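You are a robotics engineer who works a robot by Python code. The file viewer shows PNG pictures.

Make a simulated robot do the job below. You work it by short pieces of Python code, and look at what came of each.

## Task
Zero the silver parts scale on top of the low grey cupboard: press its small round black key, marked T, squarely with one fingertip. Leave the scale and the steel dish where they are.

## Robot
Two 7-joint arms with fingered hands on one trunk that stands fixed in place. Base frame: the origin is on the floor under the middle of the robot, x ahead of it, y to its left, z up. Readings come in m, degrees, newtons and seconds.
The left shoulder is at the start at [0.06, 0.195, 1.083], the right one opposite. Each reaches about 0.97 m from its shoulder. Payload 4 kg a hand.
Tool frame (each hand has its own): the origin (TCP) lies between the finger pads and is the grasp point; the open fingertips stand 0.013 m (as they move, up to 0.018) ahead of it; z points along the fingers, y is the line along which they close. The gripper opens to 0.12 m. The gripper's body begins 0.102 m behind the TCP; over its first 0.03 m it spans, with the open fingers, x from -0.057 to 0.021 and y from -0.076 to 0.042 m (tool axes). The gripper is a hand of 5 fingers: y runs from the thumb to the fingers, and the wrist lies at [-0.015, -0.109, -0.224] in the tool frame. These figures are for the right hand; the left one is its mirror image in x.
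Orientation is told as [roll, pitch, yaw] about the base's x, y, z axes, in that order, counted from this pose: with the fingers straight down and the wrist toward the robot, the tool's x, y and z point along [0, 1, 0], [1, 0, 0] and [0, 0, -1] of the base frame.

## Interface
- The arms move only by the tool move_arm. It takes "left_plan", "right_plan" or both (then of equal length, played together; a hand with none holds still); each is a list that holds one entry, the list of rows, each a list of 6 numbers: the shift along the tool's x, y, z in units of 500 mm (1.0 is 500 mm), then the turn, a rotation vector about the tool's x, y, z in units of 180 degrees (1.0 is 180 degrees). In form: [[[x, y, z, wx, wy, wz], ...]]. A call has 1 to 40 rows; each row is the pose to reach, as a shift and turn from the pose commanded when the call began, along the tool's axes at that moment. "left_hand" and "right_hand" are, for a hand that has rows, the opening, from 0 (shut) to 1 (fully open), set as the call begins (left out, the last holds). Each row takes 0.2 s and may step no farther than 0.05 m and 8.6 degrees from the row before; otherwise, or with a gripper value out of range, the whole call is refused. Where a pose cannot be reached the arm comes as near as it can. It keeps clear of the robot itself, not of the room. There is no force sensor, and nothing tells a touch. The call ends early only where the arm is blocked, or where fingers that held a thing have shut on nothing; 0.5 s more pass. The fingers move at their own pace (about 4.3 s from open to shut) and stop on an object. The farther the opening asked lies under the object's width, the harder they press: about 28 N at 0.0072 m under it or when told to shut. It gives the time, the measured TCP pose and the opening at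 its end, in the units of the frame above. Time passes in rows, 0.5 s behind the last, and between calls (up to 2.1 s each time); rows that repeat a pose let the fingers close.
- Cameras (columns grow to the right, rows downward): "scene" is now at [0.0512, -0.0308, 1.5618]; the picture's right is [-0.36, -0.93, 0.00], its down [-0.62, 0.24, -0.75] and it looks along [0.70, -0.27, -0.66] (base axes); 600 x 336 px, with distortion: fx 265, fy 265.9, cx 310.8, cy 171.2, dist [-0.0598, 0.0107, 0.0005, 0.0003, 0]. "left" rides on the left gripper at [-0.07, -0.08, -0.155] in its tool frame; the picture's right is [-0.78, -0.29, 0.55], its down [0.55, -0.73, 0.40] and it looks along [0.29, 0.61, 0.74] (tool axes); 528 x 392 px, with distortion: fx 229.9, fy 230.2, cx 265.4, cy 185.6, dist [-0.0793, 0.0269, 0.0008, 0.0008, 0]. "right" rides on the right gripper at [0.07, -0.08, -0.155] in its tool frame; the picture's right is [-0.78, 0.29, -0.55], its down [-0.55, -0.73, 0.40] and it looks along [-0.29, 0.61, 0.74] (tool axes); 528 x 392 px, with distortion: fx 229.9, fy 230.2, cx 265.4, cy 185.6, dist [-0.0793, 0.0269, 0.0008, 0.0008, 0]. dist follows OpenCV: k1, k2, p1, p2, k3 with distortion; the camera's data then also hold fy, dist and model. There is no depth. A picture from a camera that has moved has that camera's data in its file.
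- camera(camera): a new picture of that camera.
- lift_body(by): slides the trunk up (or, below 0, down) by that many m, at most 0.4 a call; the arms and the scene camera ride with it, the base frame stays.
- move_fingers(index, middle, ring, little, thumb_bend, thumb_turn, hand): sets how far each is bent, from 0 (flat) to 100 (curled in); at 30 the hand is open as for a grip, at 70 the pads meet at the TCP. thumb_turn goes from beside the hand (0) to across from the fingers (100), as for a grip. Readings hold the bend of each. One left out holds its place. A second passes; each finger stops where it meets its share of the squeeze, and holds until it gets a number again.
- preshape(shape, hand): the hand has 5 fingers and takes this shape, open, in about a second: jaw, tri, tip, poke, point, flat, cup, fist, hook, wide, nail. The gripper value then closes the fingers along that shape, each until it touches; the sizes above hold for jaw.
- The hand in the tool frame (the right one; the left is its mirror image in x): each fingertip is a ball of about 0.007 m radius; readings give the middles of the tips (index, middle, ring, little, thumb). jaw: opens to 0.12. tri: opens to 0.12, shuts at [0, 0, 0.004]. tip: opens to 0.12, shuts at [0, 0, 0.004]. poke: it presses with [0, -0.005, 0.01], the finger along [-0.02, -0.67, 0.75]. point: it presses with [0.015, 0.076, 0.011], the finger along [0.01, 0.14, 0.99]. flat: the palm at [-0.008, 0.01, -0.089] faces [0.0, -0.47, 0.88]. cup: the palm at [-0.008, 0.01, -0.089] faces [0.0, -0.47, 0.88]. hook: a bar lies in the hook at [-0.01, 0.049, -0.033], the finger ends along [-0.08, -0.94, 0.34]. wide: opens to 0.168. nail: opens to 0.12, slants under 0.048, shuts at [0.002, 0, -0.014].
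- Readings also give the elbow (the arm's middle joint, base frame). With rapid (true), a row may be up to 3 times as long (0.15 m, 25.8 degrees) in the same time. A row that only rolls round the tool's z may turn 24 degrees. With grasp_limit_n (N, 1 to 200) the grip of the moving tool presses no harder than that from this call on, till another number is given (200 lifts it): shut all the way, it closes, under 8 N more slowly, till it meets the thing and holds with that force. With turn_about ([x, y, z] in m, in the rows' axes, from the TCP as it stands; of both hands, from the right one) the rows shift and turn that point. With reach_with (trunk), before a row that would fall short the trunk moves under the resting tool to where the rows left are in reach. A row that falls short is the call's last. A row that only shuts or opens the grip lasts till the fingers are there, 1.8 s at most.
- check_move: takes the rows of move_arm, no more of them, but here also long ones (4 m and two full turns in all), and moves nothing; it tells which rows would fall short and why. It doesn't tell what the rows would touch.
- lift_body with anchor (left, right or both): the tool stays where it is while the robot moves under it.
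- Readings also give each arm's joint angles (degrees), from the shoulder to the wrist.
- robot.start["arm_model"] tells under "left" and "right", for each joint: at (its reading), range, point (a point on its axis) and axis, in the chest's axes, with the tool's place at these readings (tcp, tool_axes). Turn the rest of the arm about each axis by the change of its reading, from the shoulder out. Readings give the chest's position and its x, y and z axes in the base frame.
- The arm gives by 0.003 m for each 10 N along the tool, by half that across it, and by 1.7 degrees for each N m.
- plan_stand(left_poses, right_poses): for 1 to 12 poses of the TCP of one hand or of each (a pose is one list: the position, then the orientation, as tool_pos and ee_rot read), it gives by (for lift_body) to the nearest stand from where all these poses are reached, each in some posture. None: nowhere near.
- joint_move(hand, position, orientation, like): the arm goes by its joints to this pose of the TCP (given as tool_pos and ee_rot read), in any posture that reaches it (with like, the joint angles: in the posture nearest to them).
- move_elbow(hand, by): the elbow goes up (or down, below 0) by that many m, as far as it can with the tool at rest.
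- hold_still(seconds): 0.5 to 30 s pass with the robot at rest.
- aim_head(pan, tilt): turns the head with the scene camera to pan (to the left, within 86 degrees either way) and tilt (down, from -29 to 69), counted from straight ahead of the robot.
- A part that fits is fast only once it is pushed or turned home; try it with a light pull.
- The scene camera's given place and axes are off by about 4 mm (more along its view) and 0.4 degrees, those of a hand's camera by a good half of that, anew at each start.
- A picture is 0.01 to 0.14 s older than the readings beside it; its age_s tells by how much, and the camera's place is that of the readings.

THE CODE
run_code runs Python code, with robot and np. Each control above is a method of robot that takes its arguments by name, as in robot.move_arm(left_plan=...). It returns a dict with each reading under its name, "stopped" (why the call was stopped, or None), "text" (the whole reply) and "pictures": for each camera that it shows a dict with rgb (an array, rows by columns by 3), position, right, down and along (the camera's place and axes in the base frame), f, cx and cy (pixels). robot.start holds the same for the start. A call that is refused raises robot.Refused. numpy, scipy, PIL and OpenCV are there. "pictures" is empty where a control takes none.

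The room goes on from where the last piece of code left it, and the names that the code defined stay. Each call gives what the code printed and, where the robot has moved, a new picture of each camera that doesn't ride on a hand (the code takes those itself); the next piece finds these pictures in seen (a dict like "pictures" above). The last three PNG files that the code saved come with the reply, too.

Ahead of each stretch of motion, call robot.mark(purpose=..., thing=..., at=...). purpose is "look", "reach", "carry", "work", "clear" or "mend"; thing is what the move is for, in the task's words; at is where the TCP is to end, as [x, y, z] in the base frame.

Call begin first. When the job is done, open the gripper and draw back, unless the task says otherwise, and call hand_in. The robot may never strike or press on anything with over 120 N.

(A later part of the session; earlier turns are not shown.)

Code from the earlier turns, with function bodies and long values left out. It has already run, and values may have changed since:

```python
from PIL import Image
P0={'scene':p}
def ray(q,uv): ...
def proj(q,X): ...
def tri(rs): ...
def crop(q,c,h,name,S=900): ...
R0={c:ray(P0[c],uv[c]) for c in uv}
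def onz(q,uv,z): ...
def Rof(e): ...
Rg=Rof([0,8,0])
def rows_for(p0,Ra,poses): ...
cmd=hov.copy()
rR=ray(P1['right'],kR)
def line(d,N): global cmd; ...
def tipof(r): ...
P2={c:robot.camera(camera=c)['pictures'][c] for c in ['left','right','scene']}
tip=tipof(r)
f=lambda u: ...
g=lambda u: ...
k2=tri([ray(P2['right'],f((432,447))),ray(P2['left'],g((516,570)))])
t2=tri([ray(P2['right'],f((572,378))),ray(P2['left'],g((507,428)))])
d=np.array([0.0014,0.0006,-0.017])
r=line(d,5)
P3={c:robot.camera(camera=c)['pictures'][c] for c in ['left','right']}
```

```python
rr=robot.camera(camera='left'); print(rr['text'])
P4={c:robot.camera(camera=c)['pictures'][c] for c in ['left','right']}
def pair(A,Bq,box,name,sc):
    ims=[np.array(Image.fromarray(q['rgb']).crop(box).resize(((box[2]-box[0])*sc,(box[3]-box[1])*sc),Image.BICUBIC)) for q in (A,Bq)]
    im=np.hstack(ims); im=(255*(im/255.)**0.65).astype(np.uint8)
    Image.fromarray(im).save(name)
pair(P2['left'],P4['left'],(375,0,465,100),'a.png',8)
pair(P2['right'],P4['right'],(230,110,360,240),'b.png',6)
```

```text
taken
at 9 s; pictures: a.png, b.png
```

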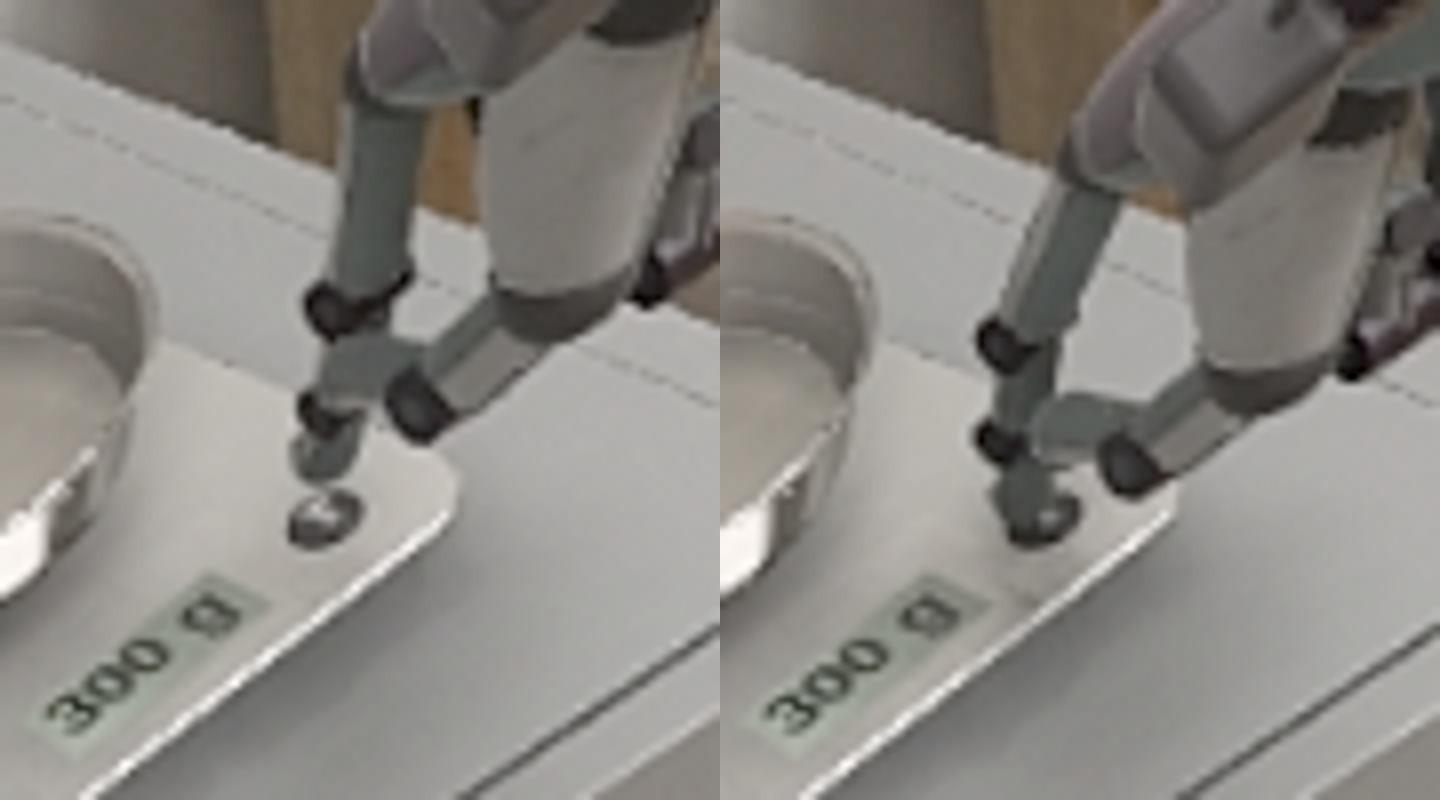

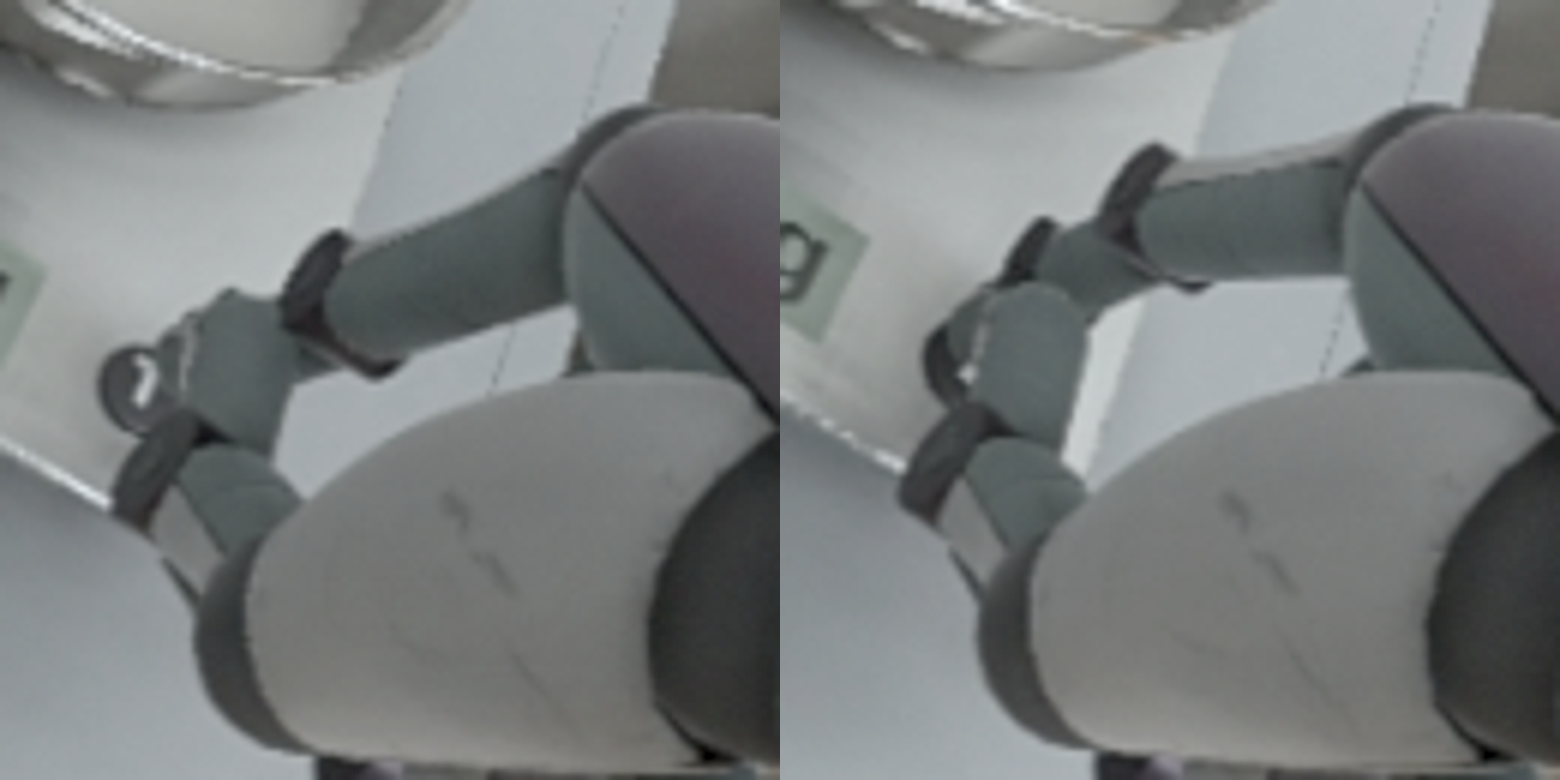

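```python
d=np.array([-0.0025,-0.0005,-0.004])
robot.mark(purpose="work",thing="the scale's round black T key",at=[float(v) for v in cmd+d])
r=line(d,2)
print(r['stopped'],r['right_tool_pos'],r['right_ee_rot'],r['right_fingertips'][0],r['right_bend'],tipof(r),cmd)
P5={c:robot.camera(camera=c)['pictures'][c] for c in ['left','right']}
pair(P4['left'],P5['left'],(375,0,465,100),'a.png',8)
pair(P4['right'],P5['right'],(170,90,330,230),'b.png',5)
```

```text
None [0.7953, -0.0936, 0.8387] [0.1, 7.2, 0.2] [0.0149, 0.0746, 0.006] [24.0, 100.0, 100.0, 100.0, 99.0, 88.0] [ 0.86851052 -0.07843391  0.82342326] [ 0.79448465 -0.09328558  0.83457999]
at 10 s; pictures: scene, a.png, b.png
```

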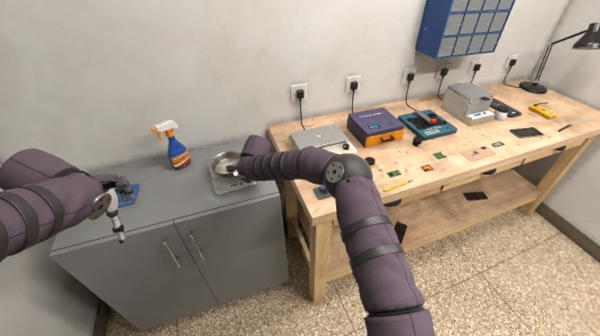

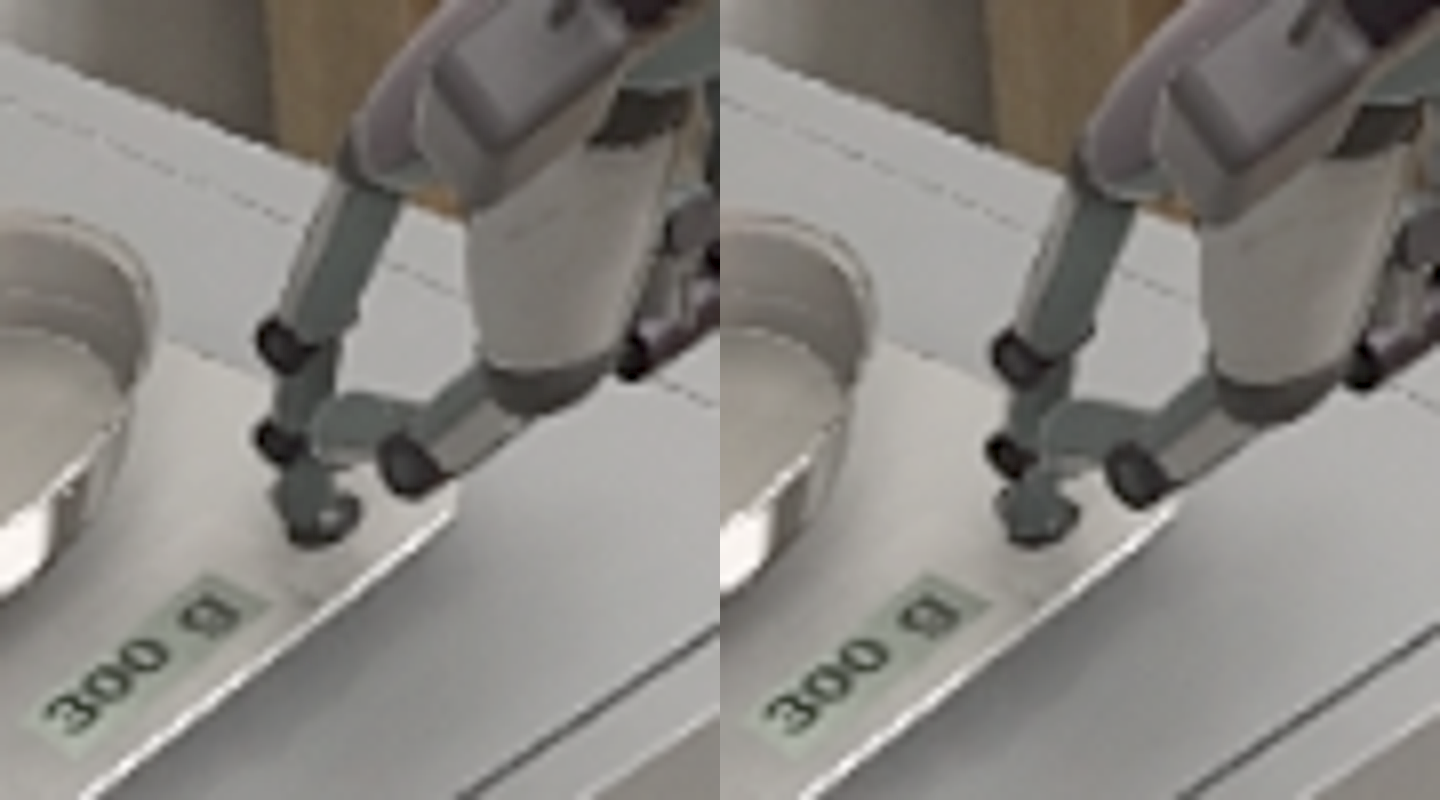

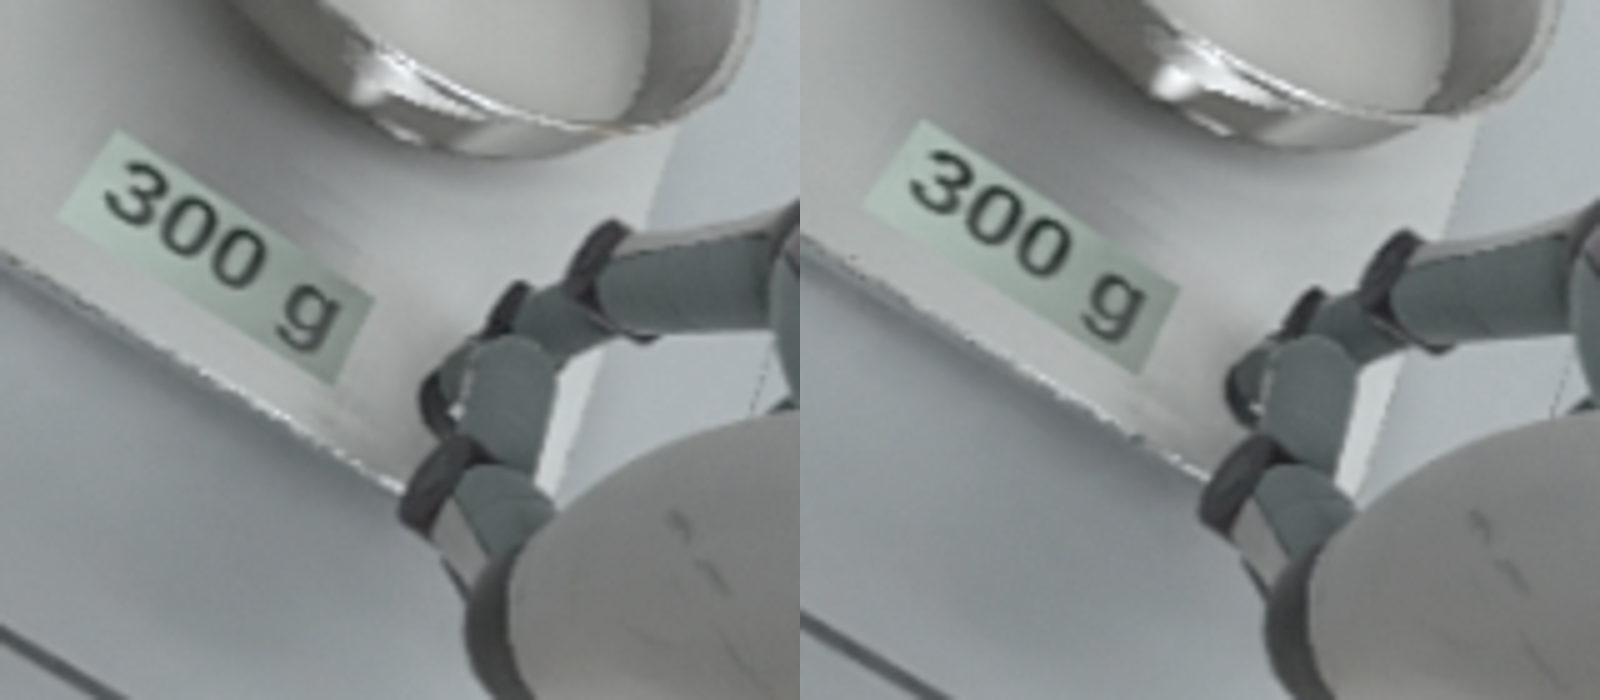

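```python
d=np.array([0,0,0.04])
robot.mark(purpose="clear",thing="the scale's round black T key",at=[float(v) for v in cmd+d])
r=line(d,4)
print(r['stopped'],r['right_tool_pos'],r['right_ee_rot'],r['right_fingertips'][0],r['right_bend'],tipof(r),cmd)
P6={c:robot.camera(camera=c)['pictures'][c] for c in ['left','right']}
pair(P5['left'],P6['left'],(375,0,465,100),'a.png',8)
pair(P5['right'],P6['right'],(170,90,330,230),'b.png',5)
```

```text
None [0.7936, -0.0939, 0.8747] [0.0, 7.7, 0.2] [0.0136, 0.0749, 0.0046] [25.0, 100.0, 100.0, 100.0, 99.0, 88.0] [ 0.86716038 -0.08004314  0.86010591] [ 0.79448465 -0.09328558  0.87457999]
at 11 s; pictures: scene, a.png, b.png
```

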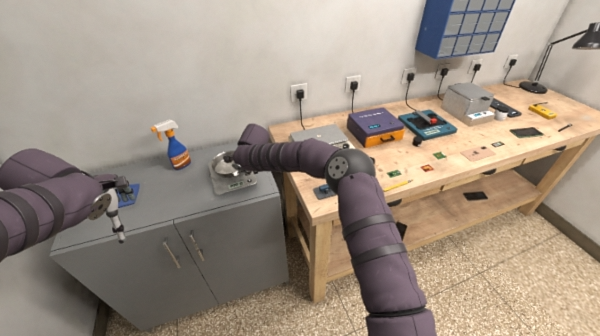

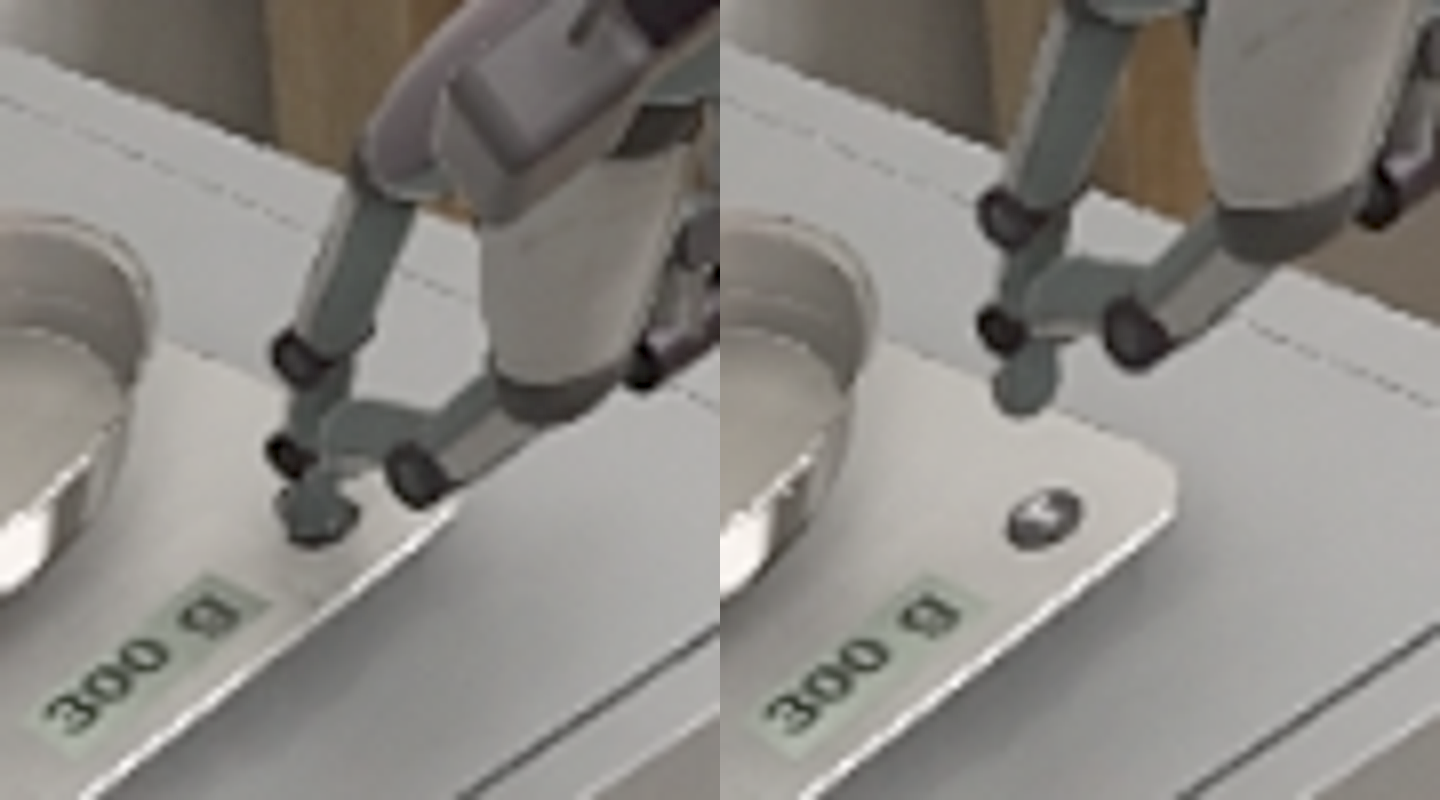

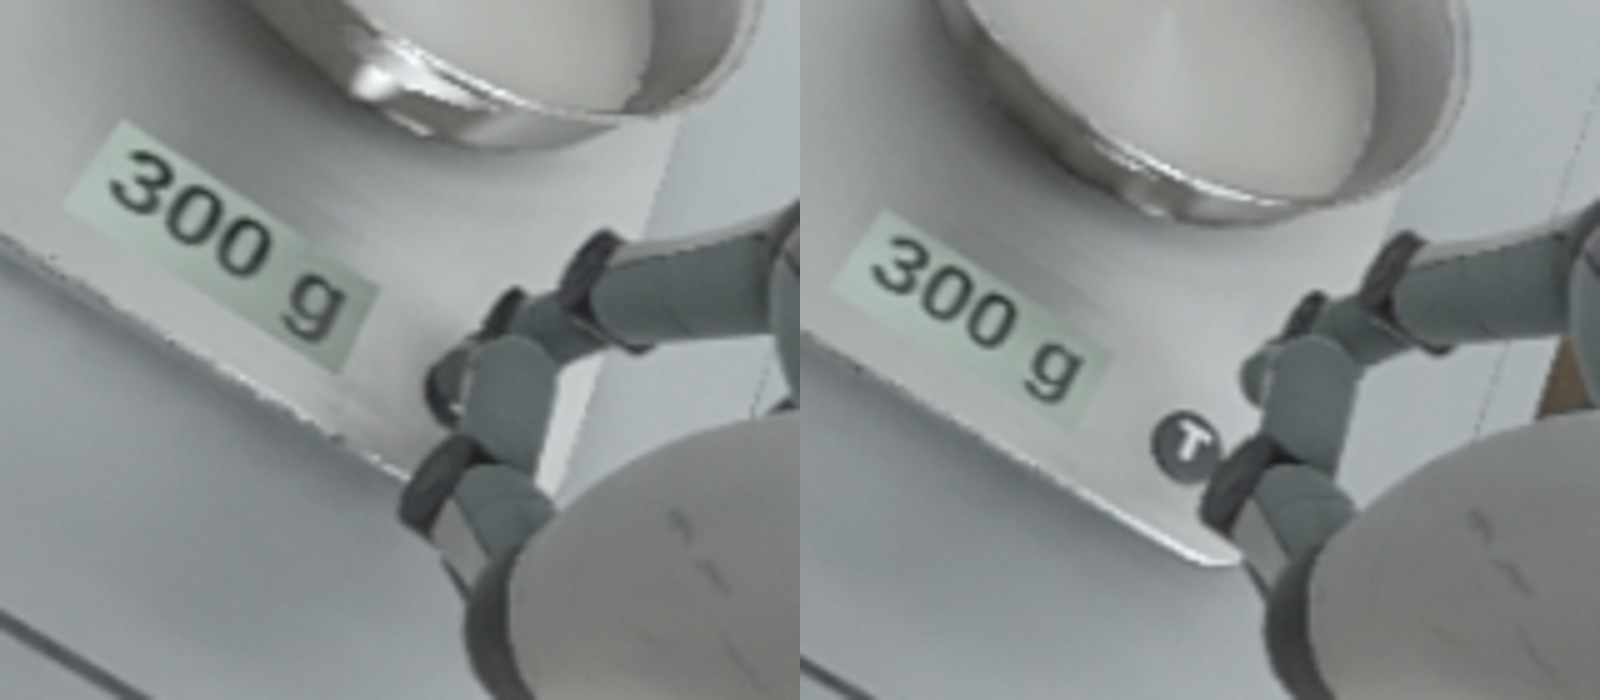

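```python
r=robot.hold_still(seconds=1.0)
print(r['stopped'],r['right_tool_pos'],r['right_ee_rot'],r['right_fingertips'],r['right_bend'],tipof(r),cmd)
P7={c:robot.camera(camera=c)['pictures'][c] for c in ['left','right']}
pair(P6['right'],P7['right'],(170,90,330,230),'b.png',5)
def multi(Ps,box,name,sc,gam=0.6):
    ims=[np.array(Image.fromarray(q['rgb']).crop(box).resize(((box[2]-box[0])*sc,(box[3]-box[1])*sc),Image.LANCZOS)) for q in Ps]
    im=np.hstack(ims); im=(255*(im/255.)**gam).astype(np.uint8)
    Image.fromarray(im).save(name)
multi([P4['right'],P5['right'],P7['right']],(236,150,276,195),'a.png',13)
multi([P4['left'],P5['left'],P7['left']],(403,38,429,74),'c.png',20)
```

```text
None [0.7938, -0.094, 0.8749] [0.0, 7.7, 0.2] [[0.0136, 0.0749, 0.0046], [-0.0088, -0.0107, -0.0686], [-0.0241, -0.0129, -0.0754], [-0.0359, -0.0126, -0.0794], [0.0194, 0.0465, -0.0302]] [25.0, 100.0, 100.0, 100.0, 99.0, 88.0] [ 0.86736038 -0.08014314  0.86030591] [ 0.79448465 -0.09328558  0.87457999]
at 12 s; pictures: scene, b.png, a.png, c.png
```

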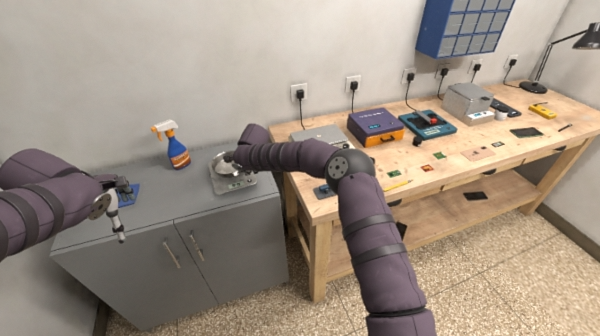

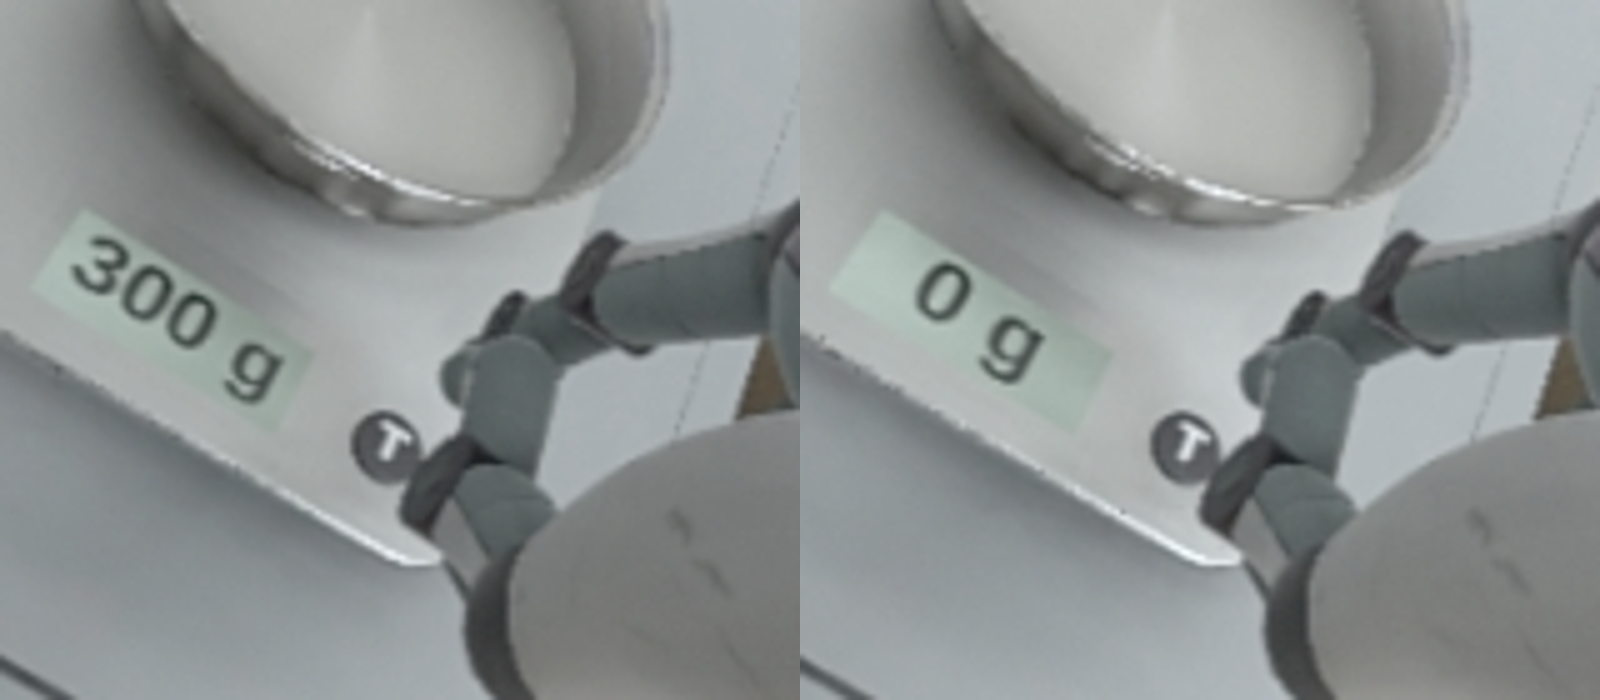

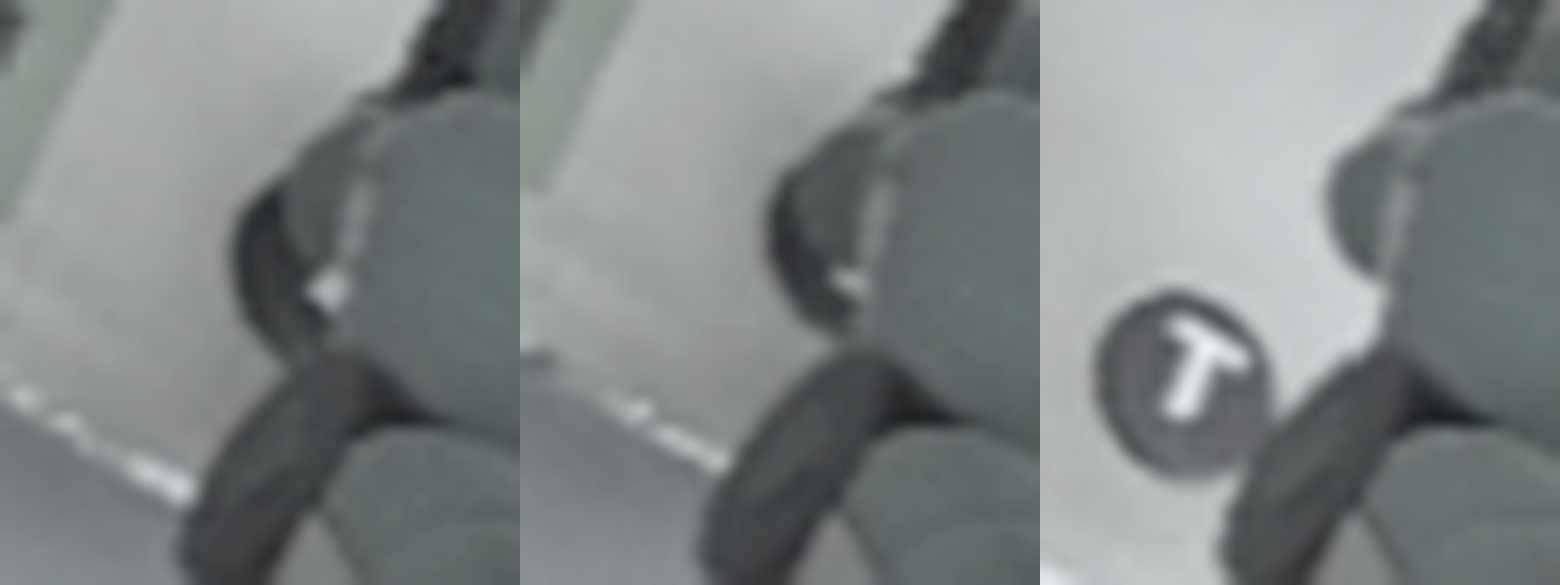

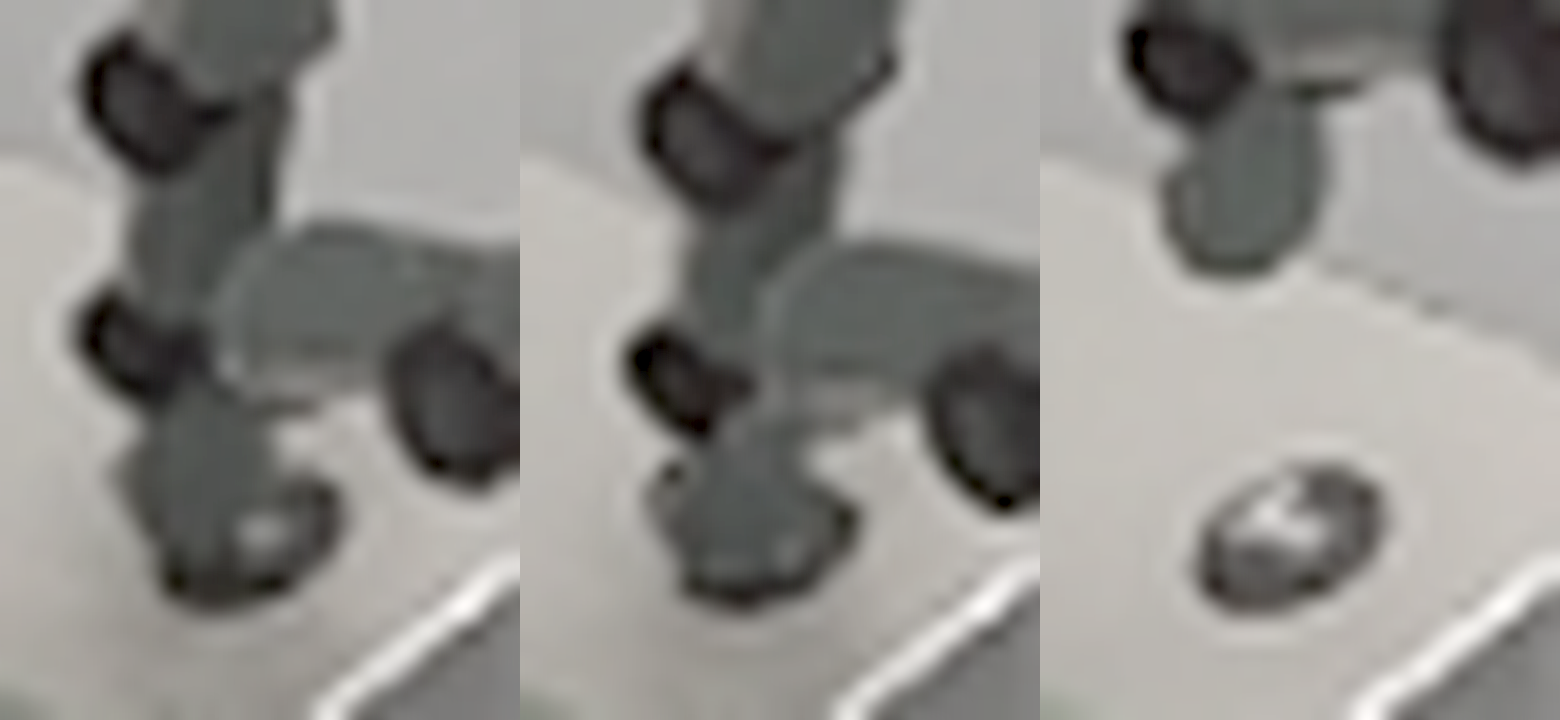

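```python
end=np.array([0.60,-0.20,1.02]); Re=Rof([0,0,0]); ctrl=cmd+[-0.03,-0.01,0.12]
ps=[];N=11
for i in range(1,N+1):
    t=i/N;u=3*t*t-2*t**3
    ps.append(((1-u)**2*cmd+2*u*(1-u)*ctrl+u*u*end,Rof([0,8*(1-u),0])))
print(np.linalg.norm(np.diff([cmd]+[a for a,b in ps],axis=0),axis=1).max())
robot.mark(purpose="clear",thing="the silver parts scale",at=[float(v) for v in end])
r=robot.move_arm(right_plan=rows_for(cmd,Rg,ps),right_hand=1.0); cmd=end
print(r['stopped'],r['right_tool_pos'],r['right_ee_rot'],r['right_finger_gap'],r['right_shape'],r['right_bend'])
P8={c:robot.camera(camera=c)['pictures'][c] for c in ['left','right','scene']}
multi([P0['left'],P8['left']],(300,10,450,130),'a.png',5,1)
multi([P0['scene'],P8['scene']],(140,110,290,230),'b.png',5,1)
```

```text
0.03820057565703469
None [0.5992, -0.2017, 1.0218] [0.0, 0.0, 0.1] 0.0002 point [25.0, 100.0, 100.0, 100.0, 99.0, 88.0]
at 15 s; pictures: scene, a.png, b.png
```

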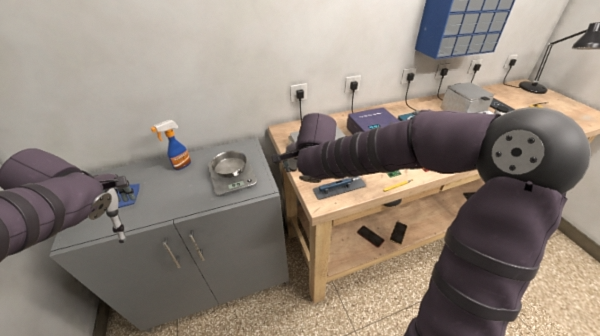

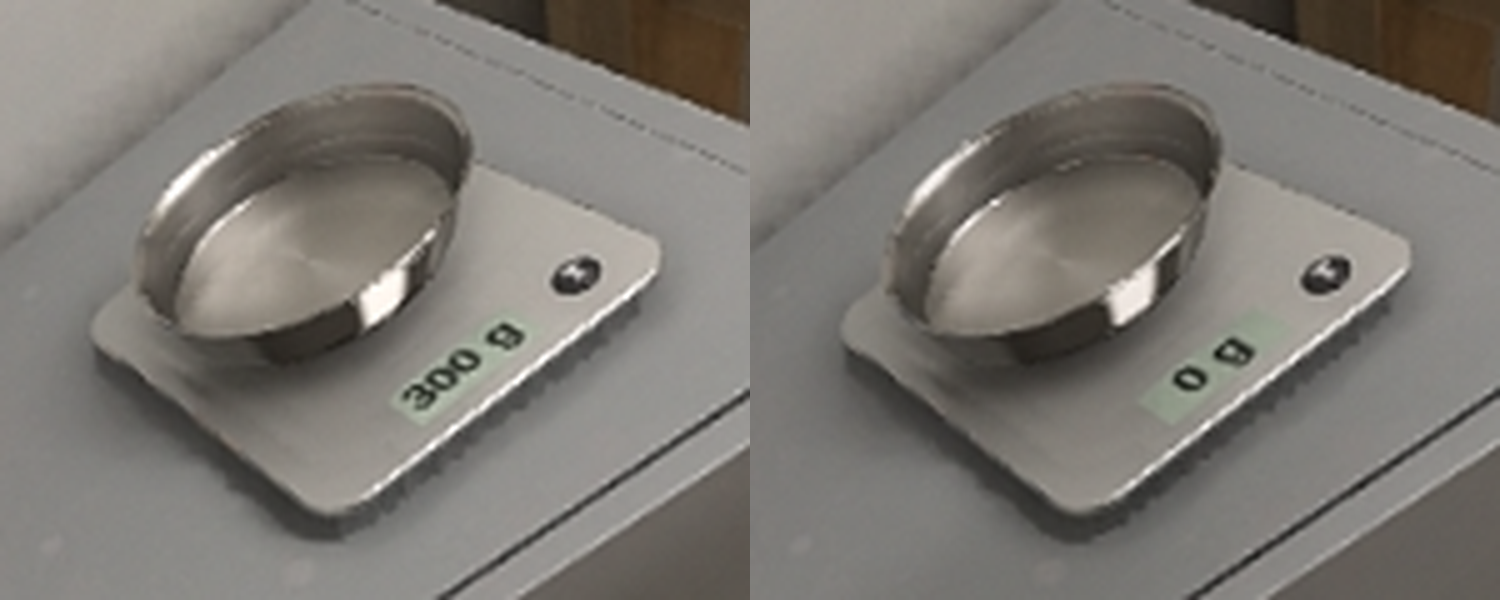

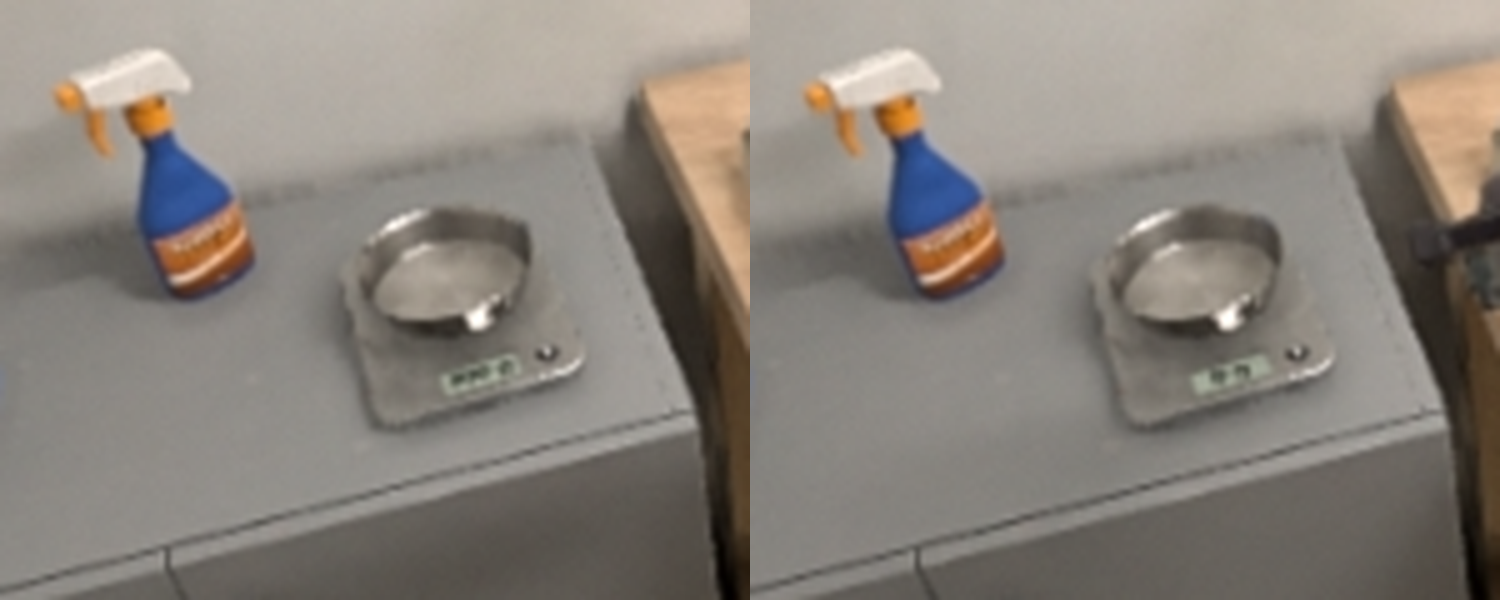

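```python
r=robot.preshape(shape='jaw',hand='right')
print(r['stopped'],r['right_finger_gap'],r['right_shape'],r['right_bend'])
q=robot.camera(camera='left')['pictures']['left']
multi([P0['left'],q],(300,10,450,130),'a.png',5,1)
```

```text
None 0.1071 jaw [30.0, 37.0, 34.0, 38.0, 35.0, 98.0]
at 16 s; pictures: scene, a.png
```

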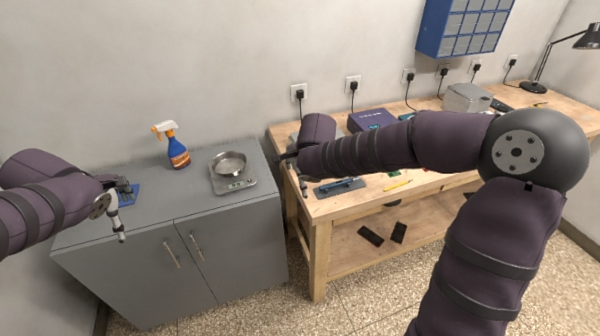

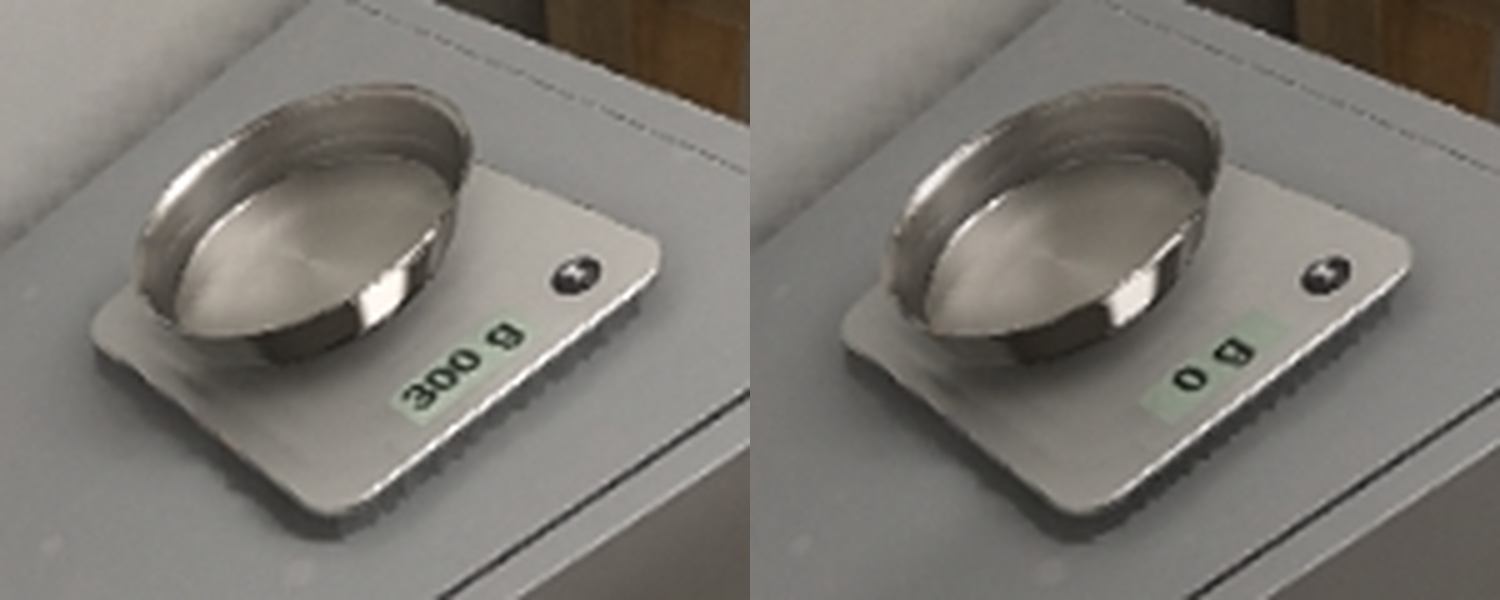

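Request:
hand_in()

```text
Handed in.
```

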